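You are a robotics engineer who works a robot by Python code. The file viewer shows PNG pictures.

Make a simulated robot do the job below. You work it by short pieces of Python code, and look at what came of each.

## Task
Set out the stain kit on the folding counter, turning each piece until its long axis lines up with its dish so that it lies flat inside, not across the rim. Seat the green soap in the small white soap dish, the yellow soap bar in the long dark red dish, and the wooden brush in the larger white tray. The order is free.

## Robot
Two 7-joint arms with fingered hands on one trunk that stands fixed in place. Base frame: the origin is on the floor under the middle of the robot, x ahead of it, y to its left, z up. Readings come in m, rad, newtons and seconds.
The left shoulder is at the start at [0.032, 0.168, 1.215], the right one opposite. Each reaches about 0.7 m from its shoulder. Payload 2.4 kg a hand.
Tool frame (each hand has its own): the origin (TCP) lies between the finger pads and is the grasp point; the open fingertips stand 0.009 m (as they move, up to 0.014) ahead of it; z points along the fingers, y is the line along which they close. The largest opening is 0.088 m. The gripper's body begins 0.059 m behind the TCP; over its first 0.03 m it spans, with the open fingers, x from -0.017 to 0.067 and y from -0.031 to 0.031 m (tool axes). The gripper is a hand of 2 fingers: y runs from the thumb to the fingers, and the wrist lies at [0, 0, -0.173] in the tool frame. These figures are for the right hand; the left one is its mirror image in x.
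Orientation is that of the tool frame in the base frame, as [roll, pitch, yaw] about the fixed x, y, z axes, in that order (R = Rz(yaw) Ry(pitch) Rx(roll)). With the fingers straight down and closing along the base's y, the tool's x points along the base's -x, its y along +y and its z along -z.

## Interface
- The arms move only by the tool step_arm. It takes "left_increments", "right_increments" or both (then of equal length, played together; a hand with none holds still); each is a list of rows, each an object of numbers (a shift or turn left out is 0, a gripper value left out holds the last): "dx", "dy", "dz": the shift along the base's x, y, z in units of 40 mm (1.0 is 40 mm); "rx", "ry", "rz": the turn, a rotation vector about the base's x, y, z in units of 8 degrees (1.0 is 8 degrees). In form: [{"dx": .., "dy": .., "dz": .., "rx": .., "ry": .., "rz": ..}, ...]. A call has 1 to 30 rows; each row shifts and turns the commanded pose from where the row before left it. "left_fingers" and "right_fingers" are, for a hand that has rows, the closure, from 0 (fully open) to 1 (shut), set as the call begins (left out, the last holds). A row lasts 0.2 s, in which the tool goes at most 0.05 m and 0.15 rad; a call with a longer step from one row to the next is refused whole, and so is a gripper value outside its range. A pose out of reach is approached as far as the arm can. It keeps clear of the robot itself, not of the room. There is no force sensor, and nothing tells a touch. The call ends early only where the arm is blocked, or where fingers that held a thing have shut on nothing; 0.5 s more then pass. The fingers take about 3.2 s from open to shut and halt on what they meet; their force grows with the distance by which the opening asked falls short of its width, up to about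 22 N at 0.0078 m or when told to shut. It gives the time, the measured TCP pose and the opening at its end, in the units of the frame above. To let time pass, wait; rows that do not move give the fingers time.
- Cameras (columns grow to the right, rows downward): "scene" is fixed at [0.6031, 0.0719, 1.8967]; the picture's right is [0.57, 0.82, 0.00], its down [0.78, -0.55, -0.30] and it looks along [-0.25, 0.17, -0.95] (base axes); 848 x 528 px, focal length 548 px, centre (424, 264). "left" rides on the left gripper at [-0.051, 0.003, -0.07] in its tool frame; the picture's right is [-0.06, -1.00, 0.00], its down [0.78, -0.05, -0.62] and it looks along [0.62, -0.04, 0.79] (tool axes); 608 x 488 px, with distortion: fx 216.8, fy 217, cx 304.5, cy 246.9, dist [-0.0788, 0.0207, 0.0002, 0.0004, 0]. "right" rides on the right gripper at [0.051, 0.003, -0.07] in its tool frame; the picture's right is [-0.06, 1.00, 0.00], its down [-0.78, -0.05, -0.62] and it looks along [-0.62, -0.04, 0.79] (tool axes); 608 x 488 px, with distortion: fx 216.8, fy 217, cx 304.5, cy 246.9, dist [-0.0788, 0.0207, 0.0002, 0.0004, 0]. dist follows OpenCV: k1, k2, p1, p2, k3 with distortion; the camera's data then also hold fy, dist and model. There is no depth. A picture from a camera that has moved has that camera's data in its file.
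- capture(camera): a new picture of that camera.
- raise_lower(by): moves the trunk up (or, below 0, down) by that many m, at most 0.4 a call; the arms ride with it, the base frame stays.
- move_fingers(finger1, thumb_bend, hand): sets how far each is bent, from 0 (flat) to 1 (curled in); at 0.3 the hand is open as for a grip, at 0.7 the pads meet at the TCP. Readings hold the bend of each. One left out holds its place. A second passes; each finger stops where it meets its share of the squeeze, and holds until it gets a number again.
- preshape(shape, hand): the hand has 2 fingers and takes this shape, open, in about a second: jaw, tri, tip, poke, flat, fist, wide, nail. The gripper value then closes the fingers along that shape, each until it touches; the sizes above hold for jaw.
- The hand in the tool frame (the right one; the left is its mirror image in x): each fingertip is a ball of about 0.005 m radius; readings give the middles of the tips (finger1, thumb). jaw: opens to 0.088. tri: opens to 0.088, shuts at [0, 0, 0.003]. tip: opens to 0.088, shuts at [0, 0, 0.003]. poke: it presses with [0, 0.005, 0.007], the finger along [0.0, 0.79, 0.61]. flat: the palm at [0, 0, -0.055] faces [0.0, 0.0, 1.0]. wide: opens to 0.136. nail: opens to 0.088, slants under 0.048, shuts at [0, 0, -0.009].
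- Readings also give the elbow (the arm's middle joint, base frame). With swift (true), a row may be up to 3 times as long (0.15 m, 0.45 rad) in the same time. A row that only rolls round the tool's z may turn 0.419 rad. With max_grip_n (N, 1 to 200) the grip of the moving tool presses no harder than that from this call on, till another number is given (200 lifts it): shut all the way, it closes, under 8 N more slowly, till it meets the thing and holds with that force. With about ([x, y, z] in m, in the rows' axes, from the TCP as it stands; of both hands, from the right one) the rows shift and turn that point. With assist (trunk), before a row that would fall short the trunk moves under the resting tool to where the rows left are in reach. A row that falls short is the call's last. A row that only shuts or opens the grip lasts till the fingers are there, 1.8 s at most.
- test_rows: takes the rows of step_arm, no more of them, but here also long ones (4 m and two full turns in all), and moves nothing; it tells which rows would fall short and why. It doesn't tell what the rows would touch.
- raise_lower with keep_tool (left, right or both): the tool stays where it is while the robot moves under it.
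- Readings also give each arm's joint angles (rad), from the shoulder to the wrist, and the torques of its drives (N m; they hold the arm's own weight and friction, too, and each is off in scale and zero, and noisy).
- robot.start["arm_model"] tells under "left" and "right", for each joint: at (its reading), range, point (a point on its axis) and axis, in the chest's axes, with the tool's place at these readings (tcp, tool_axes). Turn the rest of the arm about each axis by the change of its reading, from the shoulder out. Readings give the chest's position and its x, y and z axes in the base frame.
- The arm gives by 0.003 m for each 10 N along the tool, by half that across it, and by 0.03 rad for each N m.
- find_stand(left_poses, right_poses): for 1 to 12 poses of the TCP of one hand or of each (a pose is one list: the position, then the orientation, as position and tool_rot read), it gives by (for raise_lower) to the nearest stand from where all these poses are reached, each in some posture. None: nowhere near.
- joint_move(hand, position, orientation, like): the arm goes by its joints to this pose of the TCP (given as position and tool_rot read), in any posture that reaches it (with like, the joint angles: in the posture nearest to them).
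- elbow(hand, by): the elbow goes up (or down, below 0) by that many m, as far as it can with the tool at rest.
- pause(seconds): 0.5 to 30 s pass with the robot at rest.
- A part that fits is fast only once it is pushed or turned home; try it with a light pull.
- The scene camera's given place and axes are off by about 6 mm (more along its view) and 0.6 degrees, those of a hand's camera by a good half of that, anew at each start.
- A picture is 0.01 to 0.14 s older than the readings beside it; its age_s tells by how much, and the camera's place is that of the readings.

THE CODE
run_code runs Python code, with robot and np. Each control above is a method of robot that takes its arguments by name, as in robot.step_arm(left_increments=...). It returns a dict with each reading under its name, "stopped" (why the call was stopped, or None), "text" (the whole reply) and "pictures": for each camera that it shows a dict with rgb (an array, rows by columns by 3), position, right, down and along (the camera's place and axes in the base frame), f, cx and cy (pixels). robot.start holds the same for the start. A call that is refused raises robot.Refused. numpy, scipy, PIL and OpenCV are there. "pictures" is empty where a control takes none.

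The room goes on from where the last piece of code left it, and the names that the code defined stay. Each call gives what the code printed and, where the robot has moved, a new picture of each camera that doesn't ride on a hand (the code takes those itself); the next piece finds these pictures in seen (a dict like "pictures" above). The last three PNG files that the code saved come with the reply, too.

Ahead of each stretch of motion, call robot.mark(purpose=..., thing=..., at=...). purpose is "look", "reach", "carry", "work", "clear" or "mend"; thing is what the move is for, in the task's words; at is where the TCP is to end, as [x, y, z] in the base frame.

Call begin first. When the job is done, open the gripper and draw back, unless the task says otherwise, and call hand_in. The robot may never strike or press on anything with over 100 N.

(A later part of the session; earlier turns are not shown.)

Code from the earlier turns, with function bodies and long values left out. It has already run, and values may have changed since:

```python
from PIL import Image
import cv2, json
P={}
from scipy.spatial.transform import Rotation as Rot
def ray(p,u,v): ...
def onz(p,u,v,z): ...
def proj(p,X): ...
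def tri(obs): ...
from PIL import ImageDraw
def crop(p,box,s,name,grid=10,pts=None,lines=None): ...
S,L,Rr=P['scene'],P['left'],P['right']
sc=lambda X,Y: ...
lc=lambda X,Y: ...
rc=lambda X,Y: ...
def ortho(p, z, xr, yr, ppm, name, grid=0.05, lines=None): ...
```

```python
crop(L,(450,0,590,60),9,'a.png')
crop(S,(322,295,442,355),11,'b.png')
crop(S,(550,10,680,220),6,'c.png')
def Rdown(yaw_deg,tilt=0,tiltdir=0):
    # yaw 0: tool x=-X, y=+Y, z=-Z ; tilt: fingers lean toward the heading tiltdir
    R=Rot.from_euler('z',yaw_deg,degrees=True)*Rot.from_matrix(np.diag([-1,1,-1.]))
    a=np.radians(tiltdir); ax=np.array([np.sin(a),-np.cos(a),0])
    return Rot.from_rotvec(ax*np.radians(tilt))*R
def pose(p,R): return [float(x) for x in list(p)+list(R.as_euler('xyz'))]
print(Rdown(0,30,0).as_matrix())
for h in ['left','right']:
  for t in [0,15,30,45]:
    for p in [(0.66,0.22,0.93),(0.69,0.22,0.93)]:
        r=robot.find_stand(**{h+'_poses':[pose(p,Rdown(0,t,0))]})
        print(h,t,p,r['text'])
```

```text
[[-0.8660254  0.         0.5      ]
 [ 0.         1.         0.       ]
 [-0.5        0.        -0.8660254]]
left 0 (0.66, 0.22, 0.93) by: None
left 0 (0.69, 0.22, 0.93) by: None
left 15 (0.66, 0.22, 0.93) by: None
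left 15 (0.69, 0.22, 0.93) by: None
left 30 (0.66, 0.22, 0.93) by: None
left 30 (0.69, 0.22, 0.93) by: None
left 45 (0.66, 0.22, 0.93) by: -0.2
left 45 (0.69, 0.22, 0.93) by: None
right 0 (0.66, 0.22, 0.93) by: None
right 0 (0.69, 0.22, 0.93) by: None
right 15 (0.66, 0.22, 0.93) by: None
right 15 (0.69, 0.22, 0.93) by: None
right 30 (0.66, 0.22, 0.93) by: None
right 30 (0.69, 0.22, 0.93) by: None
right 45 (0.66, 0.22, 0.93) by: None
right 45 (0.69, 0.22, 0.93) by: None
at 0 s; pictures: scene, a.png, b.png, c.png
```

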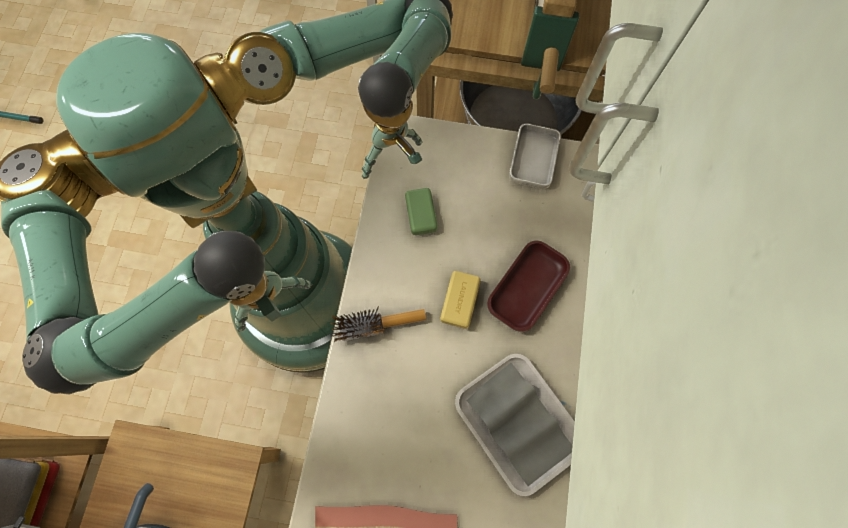

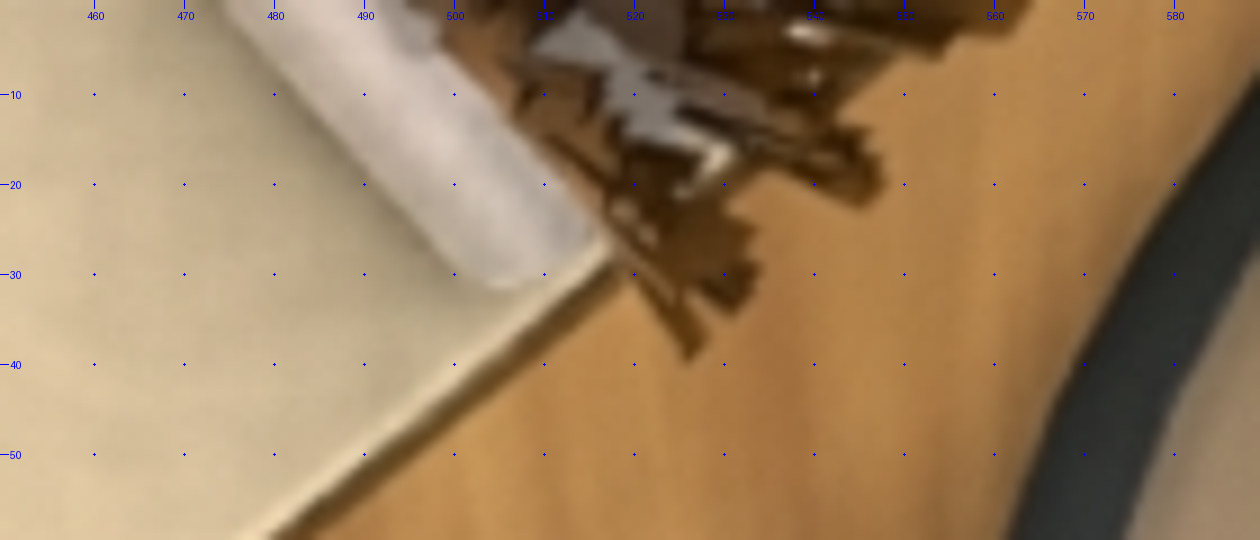

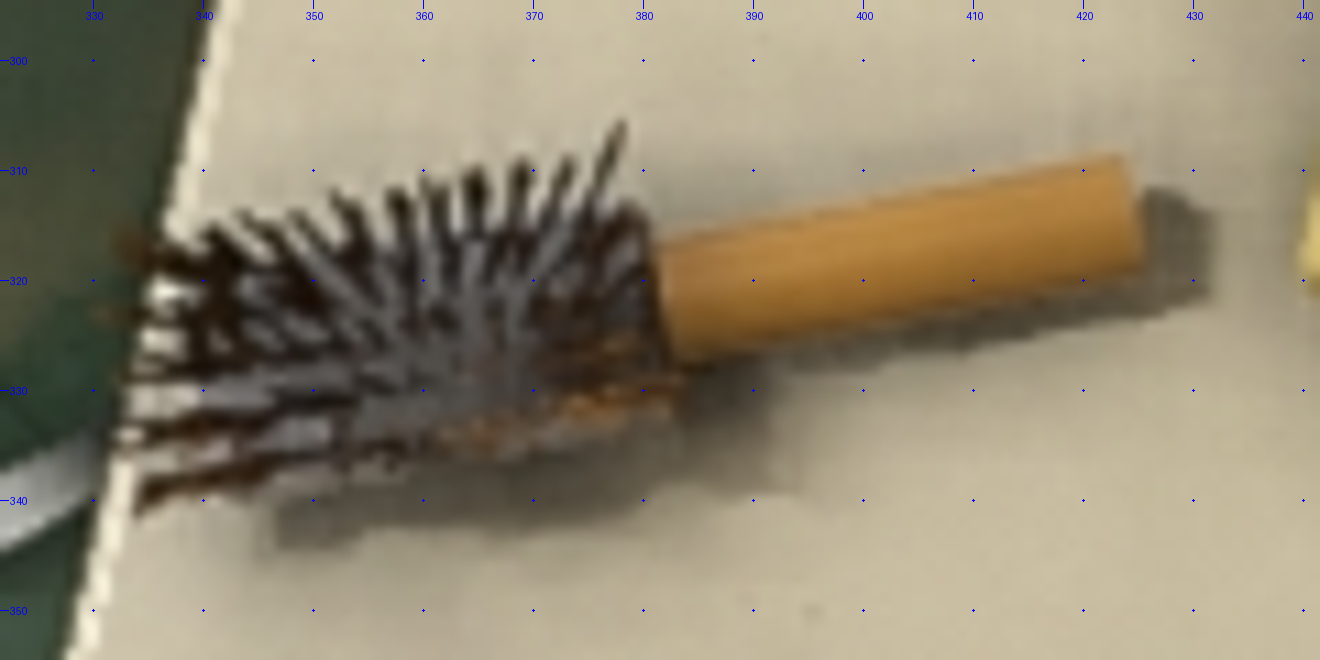

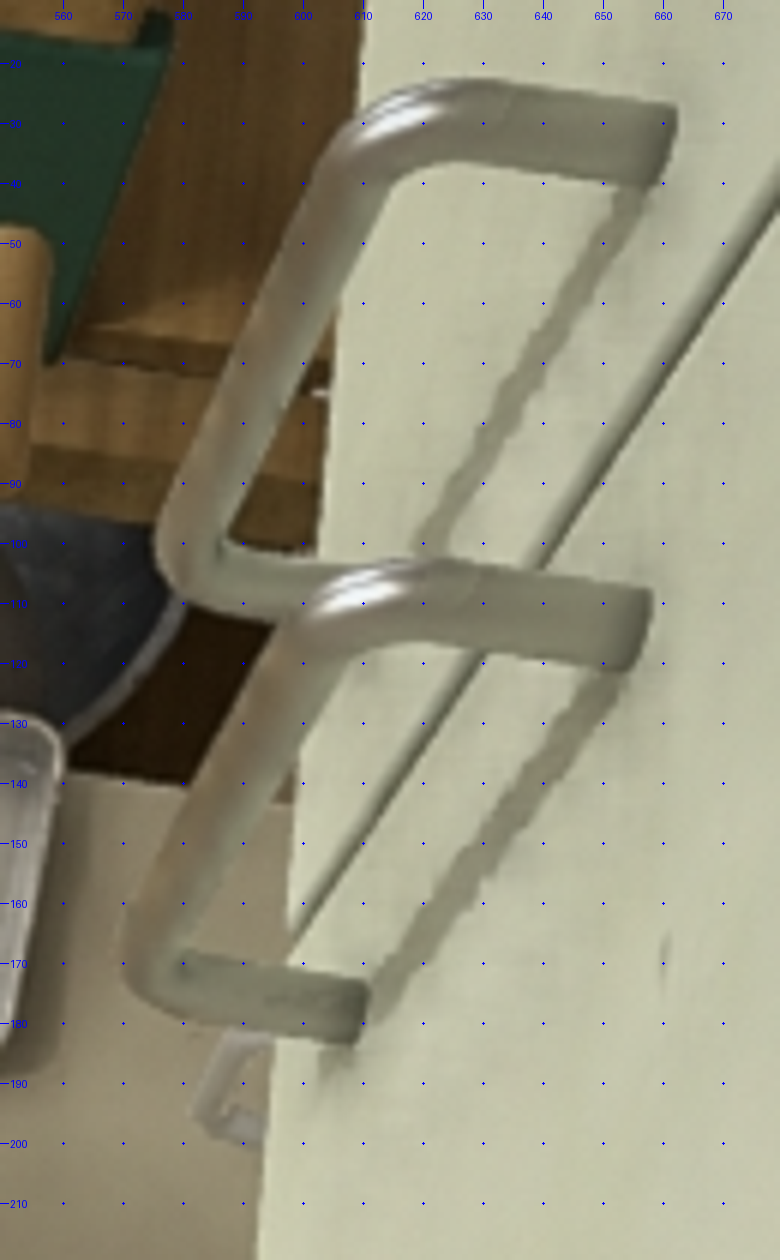

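```python
PS={'g':pose((0.258,0.303,0.918),Rdown(-25)),'gd':pose((0.29,0.56,0.922),Rdown(-48)),'gdh':pose((0.29,0.56,0.98),Rdown(-48)),
'y':pose((0.442,0.263,0.918),Rdown(-50)),'yd':pose((0.492,0.382,0.922),Rdown(-72)),'ydh':pose((0.492,0.382,0.97),Rdown(-72)),
'b':pose((0.405,0.145,0.912),Rdown(-114,50,-114)),'bd':pose((0.655,0.22,0.92),Rdown(0,50,0)),'bdh':pose((0.655,0.22,0.97),Rdown(0,50,0))}
for k,v in PS.items(): print(k,robot.find_stand(left_poses=[v])['text'])
print(robot.find_stand(left_poses=list(PS.values()))['text'])
# own model
AM=robot.start['arm_model']['left']
def fk(q):
    T=np.eye(4);pts=[]
    for i in range(7):
        a=np.array(AM['axis'][i]);a=a/np.linalg.norm(a);p=np.array(AM['point'][i])
        pts.append((T@np.r_[p,1])[:3])
        R=Rot.from_rotvec(a*(q[i]-AM['at'][i])).as_matrix();M=np.eye(4);M[:3,:3]=R;M[:3,3]=p-R@p
        T=T@M
    return (T@np.r_[AM['tcp'],1])[:3],T[:3,:3]@np.array(AM['tool_axes']).T,np.array(pts)
for q4 in [0.035,0.1,0.2,0.3,0.4,0.5,0.6,0.8,1.0]:
    q=np.array(AM['at']);q[3]=q4;_,_,pts=fk(q);print(q4,np.linalg.norm(pts[5]-pts[1]).round(4))
# crank of the mangle
print(tri([(S,536,95),lc(118,360)]))
```

```text
g by: 0.0
gd by: -0.1
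gdh by: -0.1
y by: -0.1
yd by: -0.2
ydh by: None
b by: -0.2
bd by: -0.3
bdh by: -0.2
by: None
0.035 0.5208
0.1 0.522
0.2 0.5228
0.3 0.5223
0.4 0.5205
0.5 0.5174
0.6 0.513
0.8 0.5004
1.0 0.4828
(array([0.1525, 0.6785, 0.8748]), [0.0101, 0.0101])
at 0 s; pictures: scene
```

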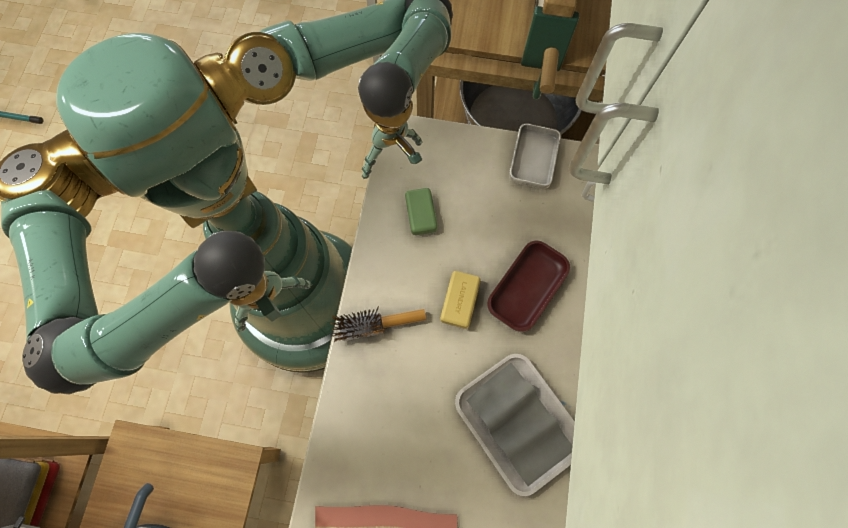

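```python
def Rof(e): return Rot.from_euler('xyz',e)
def row(dp,dR=None):
    r={k:float(v/0.04) for k,v in zip(['dx','dy','dz'],dp)}
    if dR is not None:
        r.update({k:float(v/8) for k,v in zip(['rx','ry','rz'],dR.as_rotvec(degrees=True))})
    return r
p0=np.array(robot.start['left_position']);R0=Rof(robot.start['left_tool_rot'])
sh=np.array([0.032,0.168,1.215])
for dist in [0.47,0.49,0.50,0.51,0.515,0.52,0.53]:
    a=np.radians(25);w=sh+dist*np.array([np.cos(a),np.sin(a),0]);p=w-[0,0,0.173]
    r=robot.test_rows(left_increments=[row(p-p0,Rdown(-72)*R0.inv())])
    print(dist,p.round(3),r['text'],'|',robot.find_stand(left_poses=[pose(p,Rdown(-72))])['text'])
```

```text
0.47 [0.458 0.367 1.042] every row is in reach
left fingertips at the last pose, as now bent (base frame): [[0.503, 0.38, 1.04], [0.409, 0.35, 1.04]] | by: 0.0
0.49 [0.476 0.375 1.042] every row is in reach
left fingertips at the last pose, as now bent (base frame): [[0.521, 0.389, 1.04], [0.427, 0.358, 1.04]] | by: 0.0
0.5 [0.485 0.379 1.042] every row is in reach
left fingertips at the last pose, as now bent (base frame): [[0.53, 0.393, 1.04], [0.436, 0.362, 1.04]] | by: None
0.51 [0.494 0.384 1.042] every row is in reach
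left fingertips at the last pose, as now bent (base frame): [[0.539, 0.397, 1.04], [0.445, 0.367, 1.04]] | by: None
0.515 [0.499 0.386 1.042] every row is in reach
left fingertips at the last pose, as now bent (base frame): [[0.544, 0.399, 1.04], [0.45, 0.369, 1.04]] | by: None
0.52 [0.503 0.388 1.042] every row is in reach
left fingertips at the last pose, as now bent (base frame): [[0.548, 0.402, 1.04], [0.454, 0.371, 1.04]] | by: None
0.53 [0.512 0.392 1.042] left hand would fall short: row 1 (row 1: the arm is stretched; short by 0.006 m and 0.017 rad; no clear posture reaches the last pose from here; it does with the tool turned by [0.087, -0.244, 0.0] rad about the base axes; with assist the robot looks for a place from which the rows are in reach)
left fingertips at the last pose, as now bent (base frame): [[0.557, 0.406, 1.04], [0.463, 0.375, 1.04]] | by: None
at 0 s; pictures: scene
```

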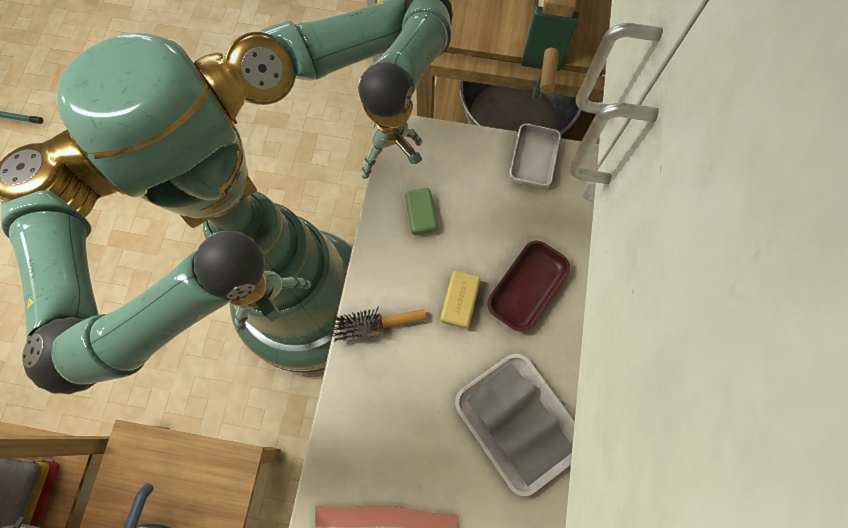

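```python
def longrows(p0,R0,wps):
    rows=[]
    for p,R in wps:
        p=np.array(p);rows.append(row(p-p0,R*R0.inv()));p0,R0=p,R
    return rows
def seq(d,bt=50):
    W=[((0.258,0.303,0.98),Rdown(-25)),((0.258,0.303,0.918),Rdown(-25)),((0.258,0.303,0.97),Rdown(-25)),((0.29,0.56,0.97),Rdown(-48)),((0.29,0.56,0.922),Rdown(-48)),((0.29,0.56,0.98),Rdown(-48)),
    ((0.442,0.263,0.98),Rdown(-50)),((0.442,0.263,0.918),Rdown(-50)),((0.442,0.263,0.96),Rdown(-50)),((0.492,0.382,0.96),Rdown(-72)),((0.492,0.382,0.922),Rdown(-72)),((0.492,0.382,0.98),Rdown(-72)),
    ((0.42,0.18,0.98),Rdown(-114,bt,-114)),((0.405,0.145,0.912),Rdown(-114,bt,-114)),((0.405,0.145,0.97),Rdown(-114,bt,-114)),((0.48,0.15,0.97),Rdown(-76,bt,-76)),((0.57,0.18,0.97),Rdown(-38,bt,-38)),((0.655,0.22,0.97),Rdown(0,bt,0)),((0.655,0.22,0.92),Rdown(0,bt,0))]
    return [(np.array(p)+[0,0,d],R) for p,R in W]
for d in [0.10,0.12,0.15]:
  for bt in [45,50]:
    print(d,bt,robot.test_rows(left_increments=longrows(p0,R0,seq(d,bt)))['text'])
```

```text
0.1 45 every row is in reach
left fingertips at the last pose, as now bent (base frame): [[0.656, 0.268, 1.019], [0.656, 0.169, 1.019]]
0.1 50 every row is in reach
left fingertips at the last pose, as now bent (base frame): [[0.656, 0.268, 1.019], [0.656, 0.169, 1.019]]
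0.12 45 every row is in reach
left fingertips at the last pose, as now bent (base frame): [[0.656, 0.268, 1.039], [0.656, 0.169, 1.039]]
0.12 50 every row is in reach
left fingertips at the last pose, as now bent (base frame): [[0.656, 0.268, 1.039], [0.656, 0.169, 1.039]]
0.15 45 every row is in reach
left fingertips at the last pose, as now bent (base frame): [[0.656, 0.268, 1.069], [0.656, 0.169, 1.069]]
0.15 50 every row is in reach
left fingertips at the last pose, as now bent (base frame): [[0.656, 0.268, 1.069], [0.656, 0.169, 1.069]]
at 0 s; pictures: scene
```

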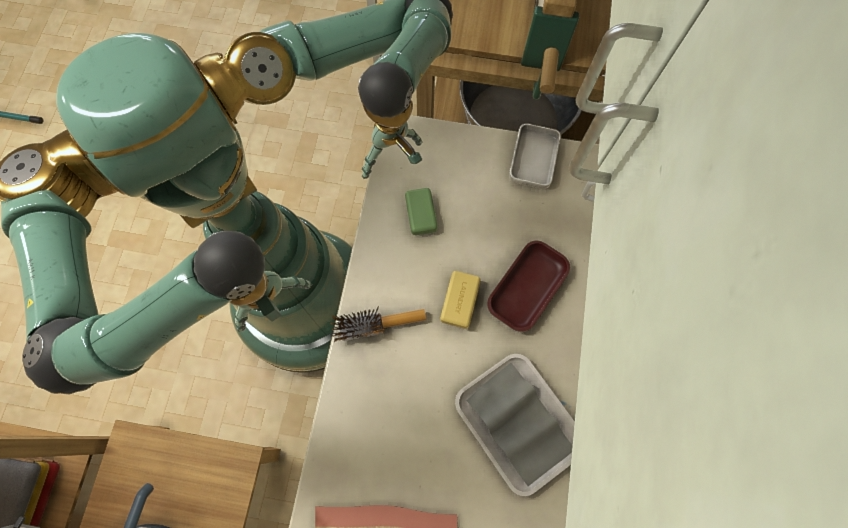

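```python
robot.mark(purpose='reach',thing='green soap',at=[0.258,0.303,0.918])
r=robot.raise_lower(by=-0.12);print(r['text'])
def cap(c): return robot.capture(camera=c)['pictures'][c]
L1=cap('left');R1=cap('right');S1=cap('scene')
def big(p,name,s=2): Image.fromarray(p['rgb']).resize((p['rgb'].shape[1]*s,p['rgb'].shape[0]*s),Image.LANCZOS).save(name)
big(L1,'a.png');big(R1,'b.png')
```

```text
time: 2.1
left_position: [0.2365, 0.2701, 1.0271]
left_tool_rot: [-3.14, -0.003, 3.141]
left_gripper_width: 0.0878
left_shape: jaw
left_bend: [0.3, 0.3]
left_fingertips: [[-0.0002, 0.0487, 0.003], [-0.0002, -0.0498, 0.003]]
left_joint angles: [0.906, 1.522, -0.272, 2.412, 1.963, -1.943, 2.512]
left_joint torques: [2.74, 4.39, 2.35, -0.76, -0.1, -0.01, 0.0]
left_elbow: [0.0789, 0.44, 1.0993]
right_position: [0.3575, 0.0059, 1.0923]
right_tool_rot: [-3.136, 0.0, -3.14]
right_gripper_width: 0.088
right_shape: jaw
right_bend: [0.3, 0.3]
right_fingertips: [[-0.0001, 0.0483, 0.0039], [0.0004, -0.05, 0.0031]]
right_joint angles: [1.85, 0.267, -1.15, 1.655, 1.801, -2.016, -0.094]
right_joint torques: [7.63, 0.91, 3.52, -0.49, 0.01, 0.02, 0.1]
right_elbow: [0.3067, -0.215, 1.1536]
trunk travel left (down, up): [-0.325, 0.525]
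chest position: [0.029, 0.0004, 1.0972]
chest axes: [[0.9947, -0.0001, -0.1024], [0.0, 1.0, -0.0013], [0.1024, 0.0013, 0.9947]]
at 2 s; pictures: scene, a.png, b.png
```

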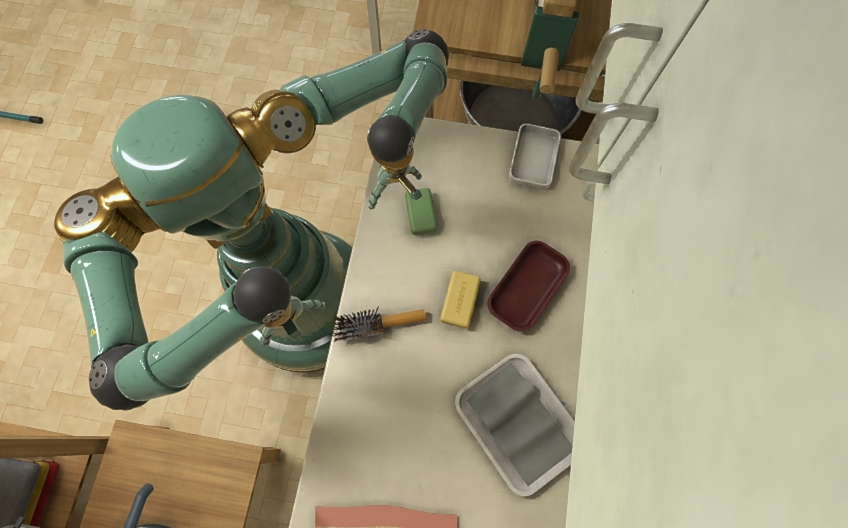

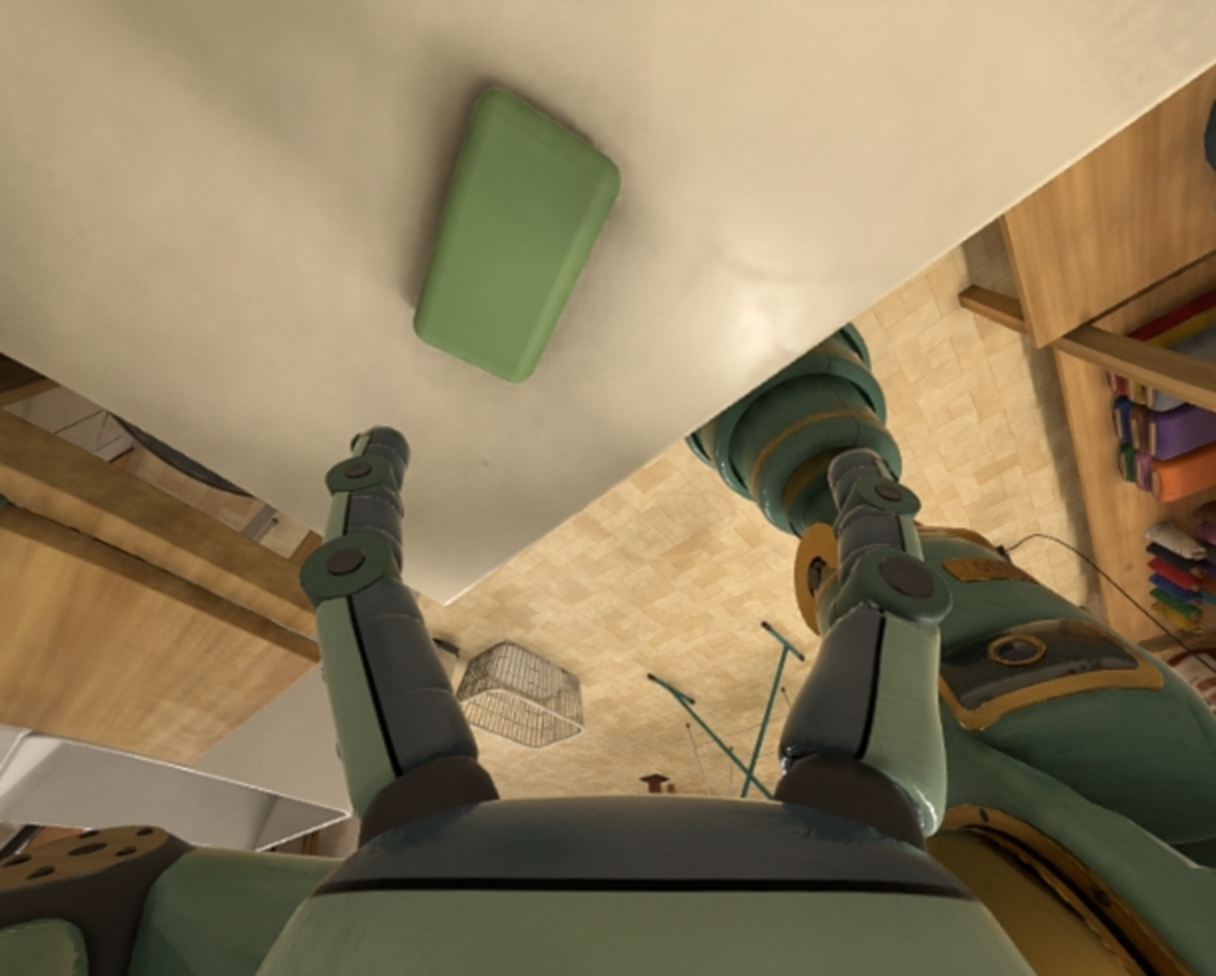

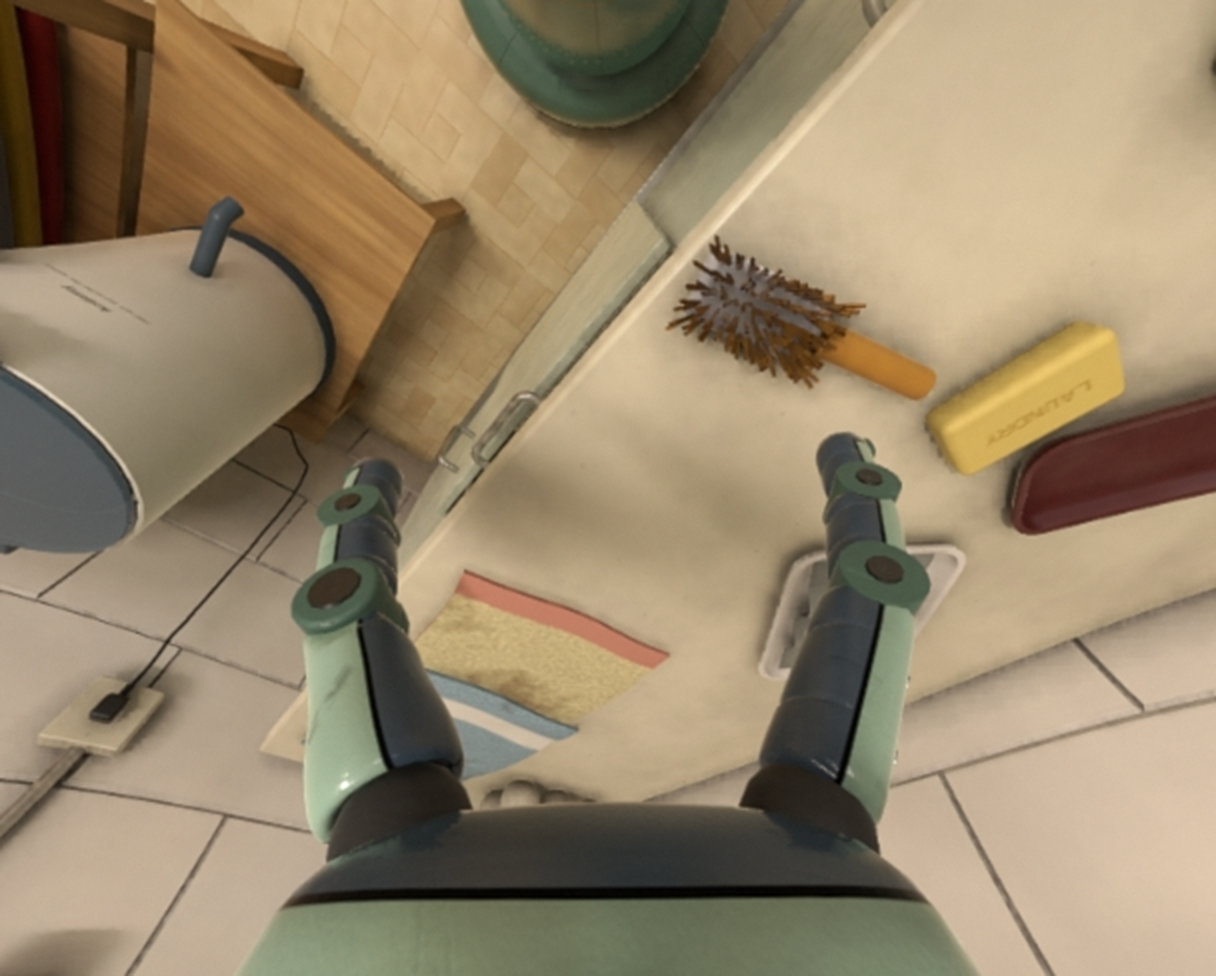

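```python
from scipy.optimize import least_squares
from scipy import ndimage as ndi
def rays(p,uv):
    uv=np.asarray(uv,float)
    if 'dist' in p:
        K=np.array([[p['f'],0,p['cx']],[0,p['fy'],p['cy']],[0,0,1.]])
        xy=cv2.undistortPointsIter(uv.reshape(-1,1,2),K,np.array(p['dist']),None,None,(cv2.TERM_CRITERIA_COUNT|cv2.TERM_CRITERIA_EPS,200,1e-10))[:,0]
    else: xy=(uv-[p['cx'],p['cy']])/p['f']
    d=xy[:,:1]*p['right']+xy[:,1:]*p['down']+p['along']
    return np.array(p['position']),d/np.linalg.norm(d,axis=1)[:,None]
def contour(p,score,seed,thr,up=4):
    s=cv2.resize(score.astype(np.float32),None,fx=up,fy=up,interpolation=cv2.INTER_CUBIC)
    lab,n=ndi.label(s>thr);m=ndi.binary_fill_holes(lab==lab[int(seed[1]*up),int(seed[0]*up)])
    c=max(cv2.findContours(m.astype(np.uint8),cv2.RETR_EXTERNAL,cv2.CHAIN_APPROX_NONE)[0],key=len)[:,0]
    c=(c+.5)/up-.5;H,W=score.shape
    c=c[(c[:,0]>2)&(c[:,1]>2)&(c[:,0]<W-3)&(c[:,1]<H-3)]
    return c[::max(1,len(c)//100)]
def gscore(p):
    a=cv2.GaussianBlur(p['rgb'].astype(np.float32),(0,0),0.6);return a[...,1]-a[...,0]
def yscore(p):
    a=cv2.GaussianBlur(p['rgb'].astype(np.float32),(0,0),0.6);return (a[...,1]-a[...,2])/(a[...,1]+5)
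def boxres(o,d,c,yaw,half,rad):
    R=Rot.from_euler('z',yaw).as_matrix() if np.isscalar(yaw) else yaw
    o=(o-c)@R;d=d@R;h=np.array(half)-rad
    def sd(t):
        q=np.abs(o+d*t[:,None])-h
        return np.linalg.norm(np.maximum(q,0),axis=1)+np.minimum(q.max(1),0)
    t0=-(d@o);lo=t0-.1;hi=t0+.1
    for _ in range(45):
        a=lo+(hi-lo)*.382;b=lo+(hi-lo)*.618;m=sd(a)<sd(b);hi=np.where(m,b,hi);lo=np.where(m,lo,a)
    return sd((lo+hi)/2)-rad
h2=lambda p,X,Y:(p,X/2-.5,Y/2-.5)
print('corner',tri([h2(L,483,503),h2(L1,446,605)]),'speck',tri([h2(L,520,377),h2(L1,485,464)]))
print('cloth',tri([h2(Rr,493,490),h2(R1,466,571)]),tri([h2(Rr,660,572),h2(R1,669,656)]))
G=[]
for p,seed in [(L,(275,106)),(L1,(258,118)),(S,(420,210)),(Rr,(540,25))]:
    s=gscore(p);inn=np.median(s[seed[1]-4:seed[1]+4,seed[0]-4:seed[0]+4]);out=np.median(s[seed[1]+55:seed[1]+60,seed[0]-40:seed[0]-35]) if p is not L1 else np.median(s[100:110,350:360])
    c=contour(p,s,seed,(inn+out)/2);G.append(rays(p,c));print(inn,out,len(c))
ZC=0.90
def f(x,views,w):
    cx,cy,top,yaw,a,b,rad=x
    return np.concatenate([wi*boxres(o,d,np.array([cx,cy,(top+ZC)/2]),yaw,[a,b,(top-ZC)/2],rad) for (o,d),wi in zip(views,w)])
for w in [(1,1,0,0),(1,1,.2,.2)]:
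    s=least_squares(f,[.258,.303,.925,-.44,.043,.024,.006],args=(G,w),x_scale=[.001,.001,.001,.02,.001,.001,.001],diff_step=1e-4)
    print(s.x.round(4),np.degrees(s.x[3]),[np.sqrt(np.mean(f(s.x,[g],[1])**2)).round(5) for g in G])
```

```text
corner (array([0.0238, 0.376 , 0.9004]), [0.0002, 0.0002]) speck (array([0.1516, 0.3323, 0.9009]), [0.0004, 0.0004])
cloth (array([ 0.589 , -0.1388,  0.9025]), [0.0001, 0.0001]) (array([0.7285, 0.0462, 0.9078]), [0.0008, 0.0008])
17.304935 -18.829803 109
17.404457 -20.800232 101
21.76242 -10.112015 102
17.04409 -20.085037 103
[ 0.258   0.3076  0.9294 -0.4402  0.0446  0.0258  0.0091] -25.221967960438455 [np.float64(0.0003), np.float64(0.00031), np.float64(0.00196), np.float64(0.00261)]
[ 0.2578  0.3077  0.9291 -0.4404  0.0447  0.0259  0.0095] -25.23466229715021 [np.float64(0.00034), np.float64(0.0003), np.float64(0.00189), np.float64(0.00245)]
at 2 s; pictures: none, as the robot has not moved
```

```python
ortho(S,0.925,(0.2,0.38),(0.47,0.65),5000,'a.png',grid=0.02)
ortho(L,0.925,(0.2,0.38),(0.47,0.65),5000,'b.png',grid=0.02)
Rt=Rof(r['left_tool_rot']);pt=np.array(r['left_position'])
tips=pt+Rt.apply(np.array(r['left_fingertips']))
crop(L1,(140,190,490,330),4,'c.png',pts=tips)
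print(proj(L1,tips))
```

```text
[[183.05098489 229.89180398]
 [417.97329269 241.49053793]]
at 2 s; pictures: a.png, b.png, c.png
```

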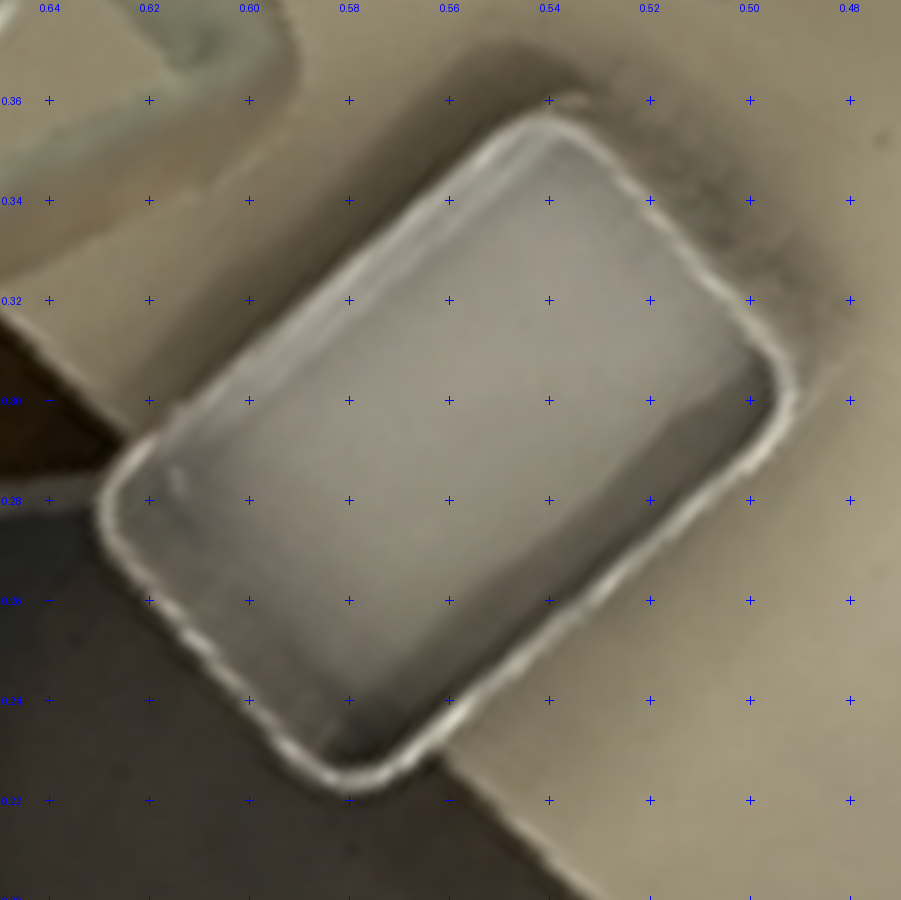

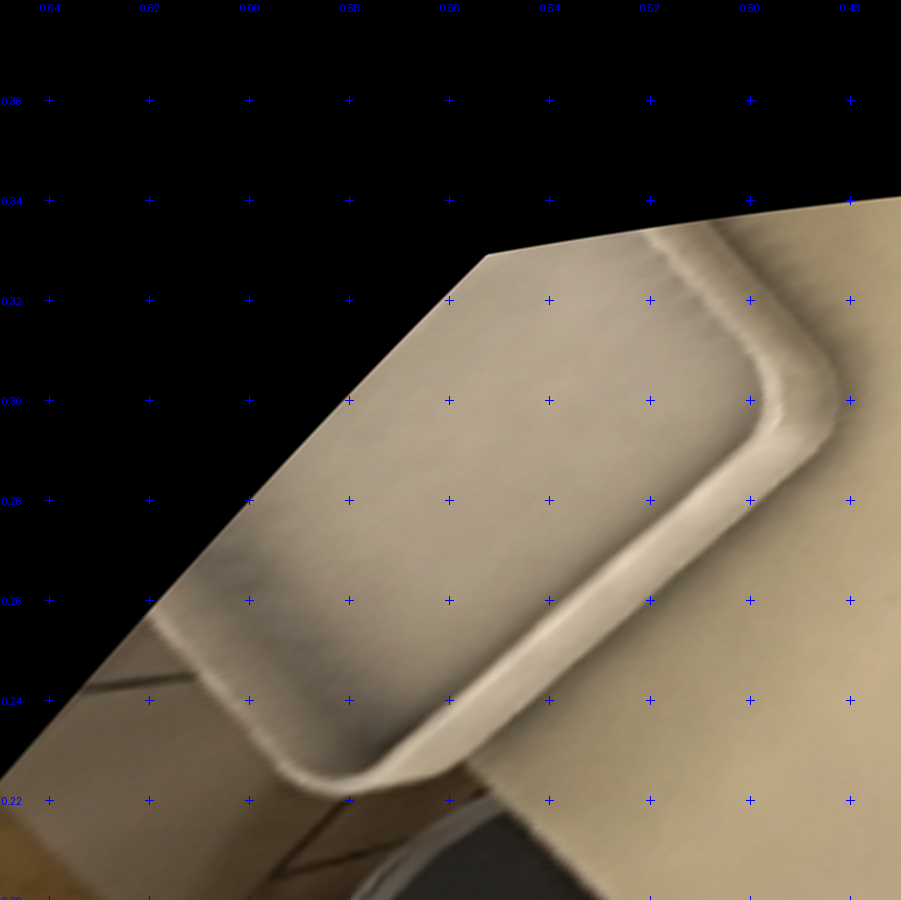

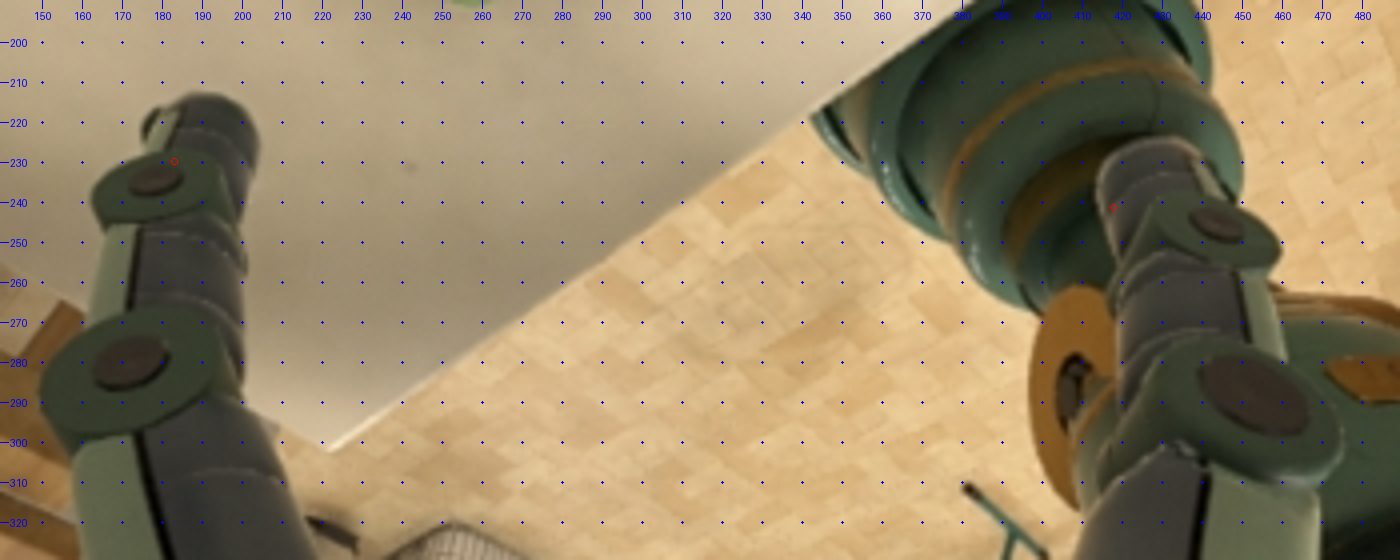

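```python
from scipy.spatial.transform import Slerp
st=r
def cur(): return np.array(st['left_position']),Rof(st['left_tool_rot'])
def plan(wps,v=0.035,w=0.12,blend=0.25,nmin=2):
    p0,R0=cur();Ps=np.array([p0]+[np.array(p,float) for p,_ in wps]);Rs=Rot.concatenate([R0]+[R for _,R in wps])
    seg=[max(np.linalg.norm(Ps[i+1]-Ps[i])/v,(Rs[i+1]*Rs[i].inv()).magnitude()/w,1e-3) for i in range(len(wps))]
    T=np.r_[0,np.cumsum(seg)];sl=Slerp(T,Rs)
    n=max(nmin,int(np.ceil(T[-1]+1.2)))
    wt=np.ones(n)
    if n>2: wt[0]=.5;wt[-1]=.4
    if n>5: wt[-2]=.9
    t=np.clip(np.r_[0,np.cumsum(wt)]/wt.sum()*T[-1],0,T[-1])
    Pp=np.c_[[np.interp(t,T,Ps[:,k]) for k in range(3)]].T;RR=sl(t)
    return [row(Pp[i+1]-Pp[i],RR[i+1]*RR[i].inv()) for i in range(n)]
def show(r):
    R=Rof(r['left_tool_rot']).as_matrix()
    print('t',r['time'],'stopped',r['stopped'],'pos',r['left_position'],'z',R[:,2].round(3),'yaw',round(np.degrees(np.arctan2(-R[0,1],R[1,1])),1),'w',r['left_gripper_width'],'tips',r['left_fingertips'],'q',r['left_joint angles'],'tq',r['left_joint torques'],'elbow',r['left_elbow'],'chest',r['chest position'])
def go(wps,fingers=None,v=0.035,w=0.12,nmin=2,**kw):
    global st
    rows=plan(wps,v,w,nmin=nmin)
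    tt=robot.test_rows(left_increments=rows)['text']
    if not tt.startswith('every row'): print('NOT RUN',tt);return None
    if fingers is not None: kw['left_fingers']=fingers
    st=robot.step_arm(left_increments=rows,**kw);show(st);return st
def grip(c,n=1,**kw):
    global st
    st=robot.step_arm(left_increments=[{'dx':0}]*n,left_fingers=c,**kw);show(st);return st
def capL():
    rr=robot.capture(camera='left');p=rr['pictures']['left'];p['tp'],p['tR']=cur();p['tips']=np.array(st['left_fingertips']);return p
L['tp'],L['tR']=np.array(robot.start['left_position']),Rof(robot.start['left_tool_rot']);L1['tp'],L1['tR']=cur()
robot.mark(purpose='reach',thing='green soap',at=[0.258,0.309,0.92])
go([((0.258,0.309,0.96),Rdown(-25.2))],fingers=0.17)
L2=capL()
crop(L2,(130,40,490,340),4,'a.png',pts=L2['tp']+L2['tR'].apply(L2['tips']))
```

```text
t 3.8 stopped None pos [0.2574, 0.309, 0.9584] z [ 0.001 -0.001 -1.   ] yaw -25.1 w 0.0724 tips [[-0.0003, 0.0419, 0.0027], [-0.0005, -0.042, 0.0037]] q [0.756, 1.778, -0.583, 2.342, 1.744, -1.513, 1.777] tq [2.95, 5.67, 3.42, -0.59, -0.02, -0.01, 0.02] elbow [0.0392, 0.4352, 1.1413] chest [0.0289, 0.0004, 1.0971]
at 4 s; pictures: scene, a.png
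```

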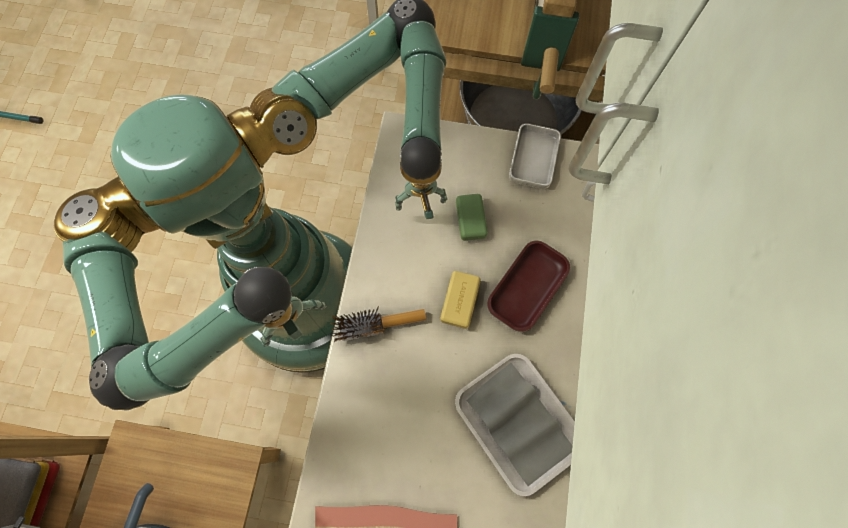

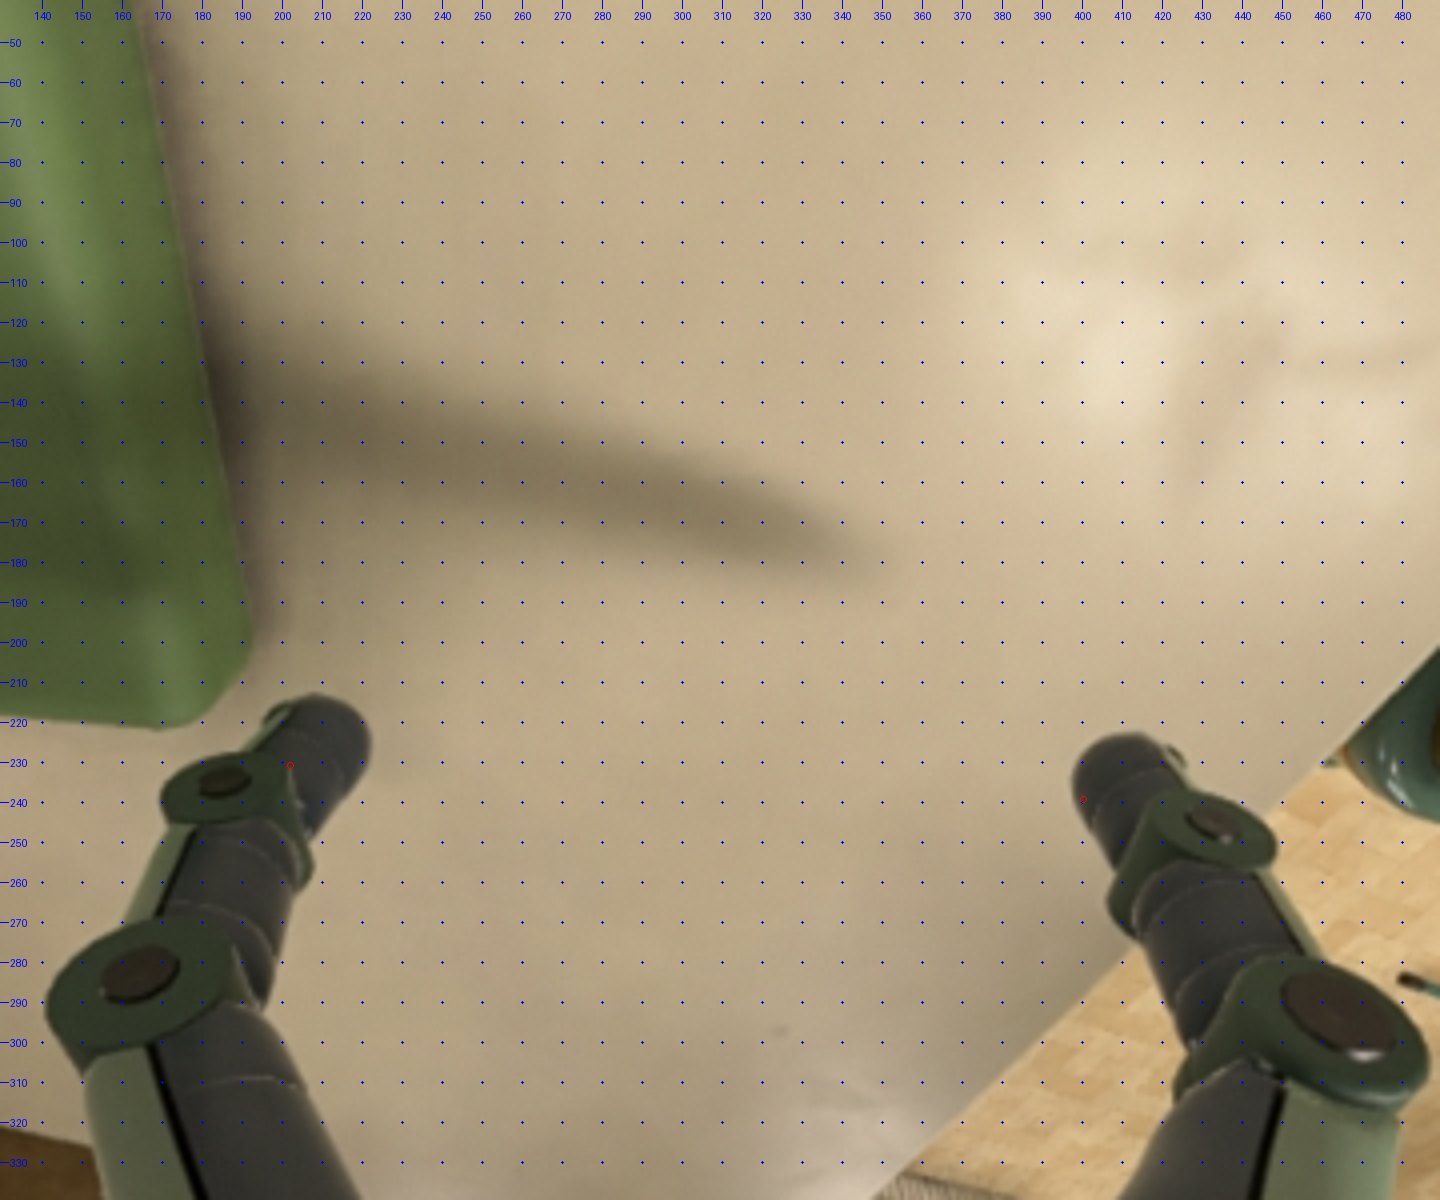

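```python
S2=cap('scene');L2b=capL()
def gcont(p,seed,thr): return rays(p,contour(p,gscore(p),seed,thr))
def fitpose(views,w,x0,half,rad,zb=0.90):
    def ff(x): return np.concatenate([wi*boxres(o,d,np.array([x[0],x[1],zb+half[2]]),x[2],half,rad) for (o,d),wi in zip(views,w)])
    s=least_squares(ff,x0,x_scale=[.001,.001,.02],diff_step=1e-4,loss='soft_l1',f_scale=.001)
    return s.x[:2].round(4),round(np.degrees(s.x[2]),1),np.sqrt(np.mean(s.fun**2)).round(5)
GH=[.0446,.0258,.0146]
print('before S',fitpose([G[2]],[1],[.258,.303,-.44],GH,.009))
for p in [seen['scene'],S2]: print('now S',fitpose([gcont(p,(471,216),6)],[1],[.32,.37,-.5],GH,.009))
for p in [L2,L2b]: print('now L',fitpose([gcont(p,(130,120),-2)],[1],[.32,.37,-.5],GH,.009))
dif=np.abs(S2['rgb'].astype(int)-S['rgb'].astype(int)).sum(2).clip(0,255).astype(np.uint8)
Image.fromarray(dif).save('b.png');big(L2b,'a.png')
```

```text
before S (array([0.2557, 0.3069]), np.float64(-25.7), np.float64(0.00122))
now S (array([0.3209, 0.3799]), np.float64(-29.2), np.float64(0.00179))
now S (array([0.3207, 0.38  ]), np.float64(-29.0), np.float64(0.00185))
now L (array([0.3219, 0.3803]), np.float64(-28.1), np.float64(0.00013))
now L (array([0.3219, 0.3803]), np.float64(-28.1), np.float64(0.00014))
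at 4 s; pictures: b.png, a.png
```

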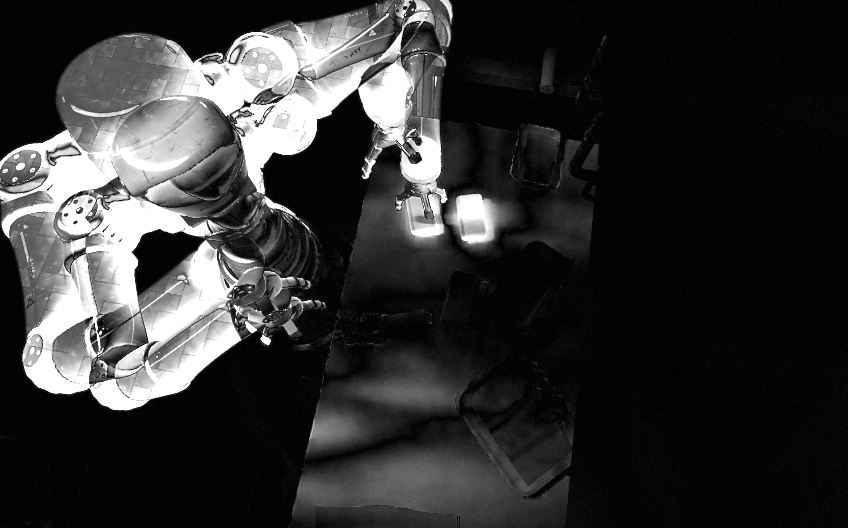

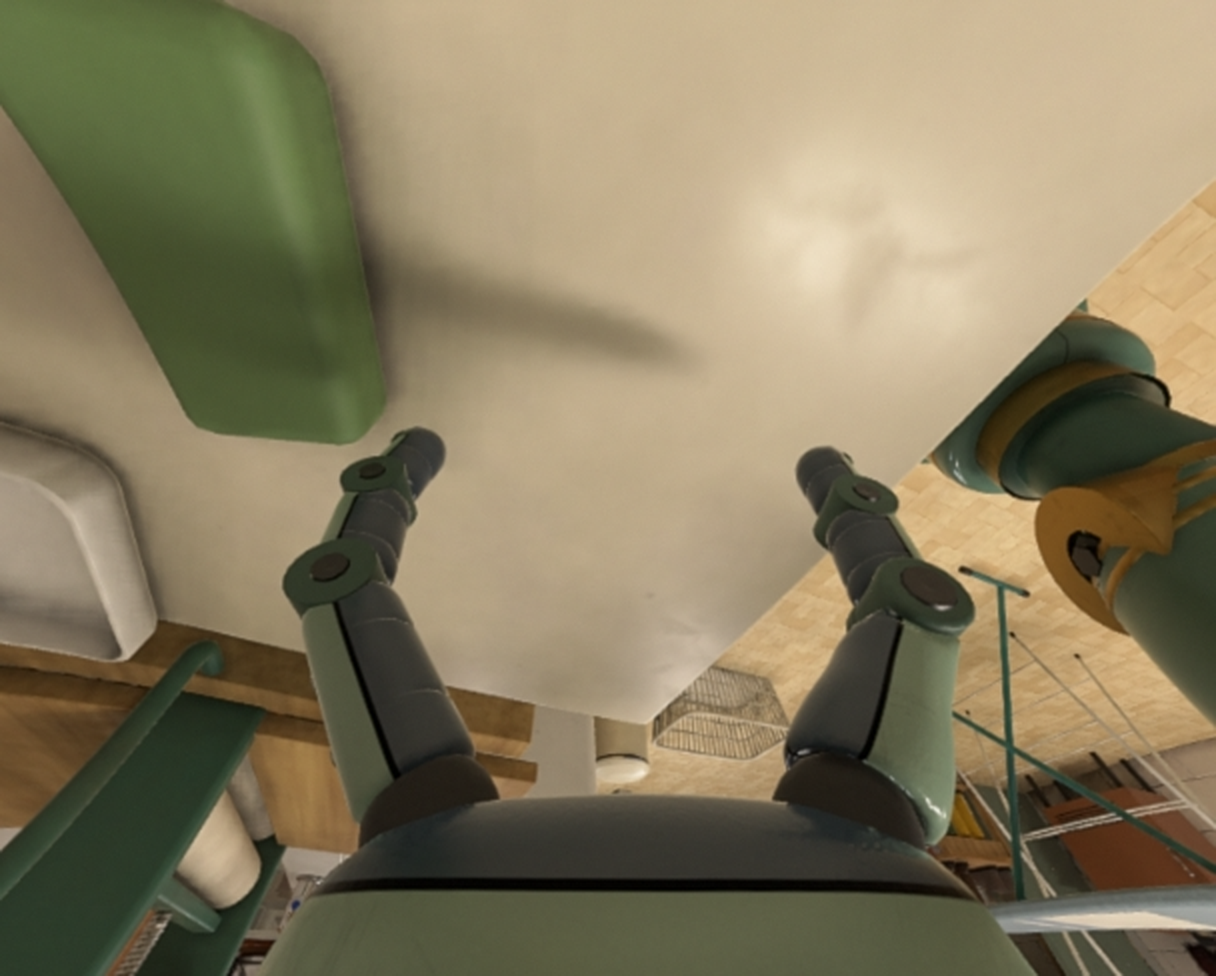

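```python
def adj(p,c):
    q=dict(p);tR=p['tR'];dR=Rot.from_rotvec(tR.apply(c[3:6]))
    q['position']=p['position']+tR.apply(c[:3])
    for k in ['right','down','along']: q[k]=dR.apply(p[k])
    return q
tipobs=[(L2,L2['tips'],[(208.8,226),(410.8,235.5)]),(L1,np.array(r['left_fingertips']),[(190.8,225.7),(427,236.8)])]
ptobs=[[h2(L,483,503),h2(L1,446,605),h2(L2,648,724)],[h2(L,520,377),(L1,241.8,231.3),(L2,324.5,297.3)]]
def calib():
    X0=np.concatenate([tri(o)[0] for o in ptobs])
    def ff(x):
        c=x[:6];res=[c[:3]/.003,c[3:]/np.radians(.35)]
        for p,t,uv in tipobs: res.append((proj(adj(p,c),p['tp']+p['tR'].apply(t))-uv).ravel()/1.5)
        for i,o in enumerate(ptobs):
            X=x[6+3*i:9+3*i]
            for p,u,v in o: res.append((proj(adj(p,c),X)[0]-[u,v])/.8)
            res.append([(X[2]-x[8])/.0005])
        return np.concatenate(res)
    s=least_squares(ff,np.r_[np.zeros(6),X0],x_scale=.001);print(s.x.round(4),s.fun.round(1));return s.x[:6]
CL=calib()
G2=[gcont(adj(L,CL),(275,106),-1),gcont(adj(L1,CL),(258,118),-2)]
s=least_squares(f,[.258,.303,.925,-.44,.043,.024,.006],args=(G2,[1,1]),x_scale=[.001,.001,.001,.02,.001,.001,.001],diff_step=1e-4);print(s.x.round(4))
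print('now L',fitpose([gcont(adj(L2,CL),(130,120),-2)],[1],[.32,.37,-.5],GH,.009))
```

```text
[ 2.300e-03  3.600e-03 -1.000e-04  2.300e-03  1.100e-03  9.000e-04
  2.210e-02  3.786e-01  9.015e-01  1.495e-01  3.351e-01  9.014e-01] [ 0.8  1.2 -0.   0.4  0.2  0.1  0.4  0.3 -0.6 -0.3 -0.6 -0.2  0.5  0.1
  0.1 -0.1  0.5  0.3 -0.6 -0.1  0.   0.4 -0.1  0.1 -0.  -0.3  0.2 -0. ]
[ 0.2555  0.3106  0.9302 -0.4407  0.0445  0.0257  0.0091]
now L (array([0.3212, 0.3843]), np.float64(-28.2), np.float64(0.00013))
at 4 s; pictures: none, as the robot has not moved
```

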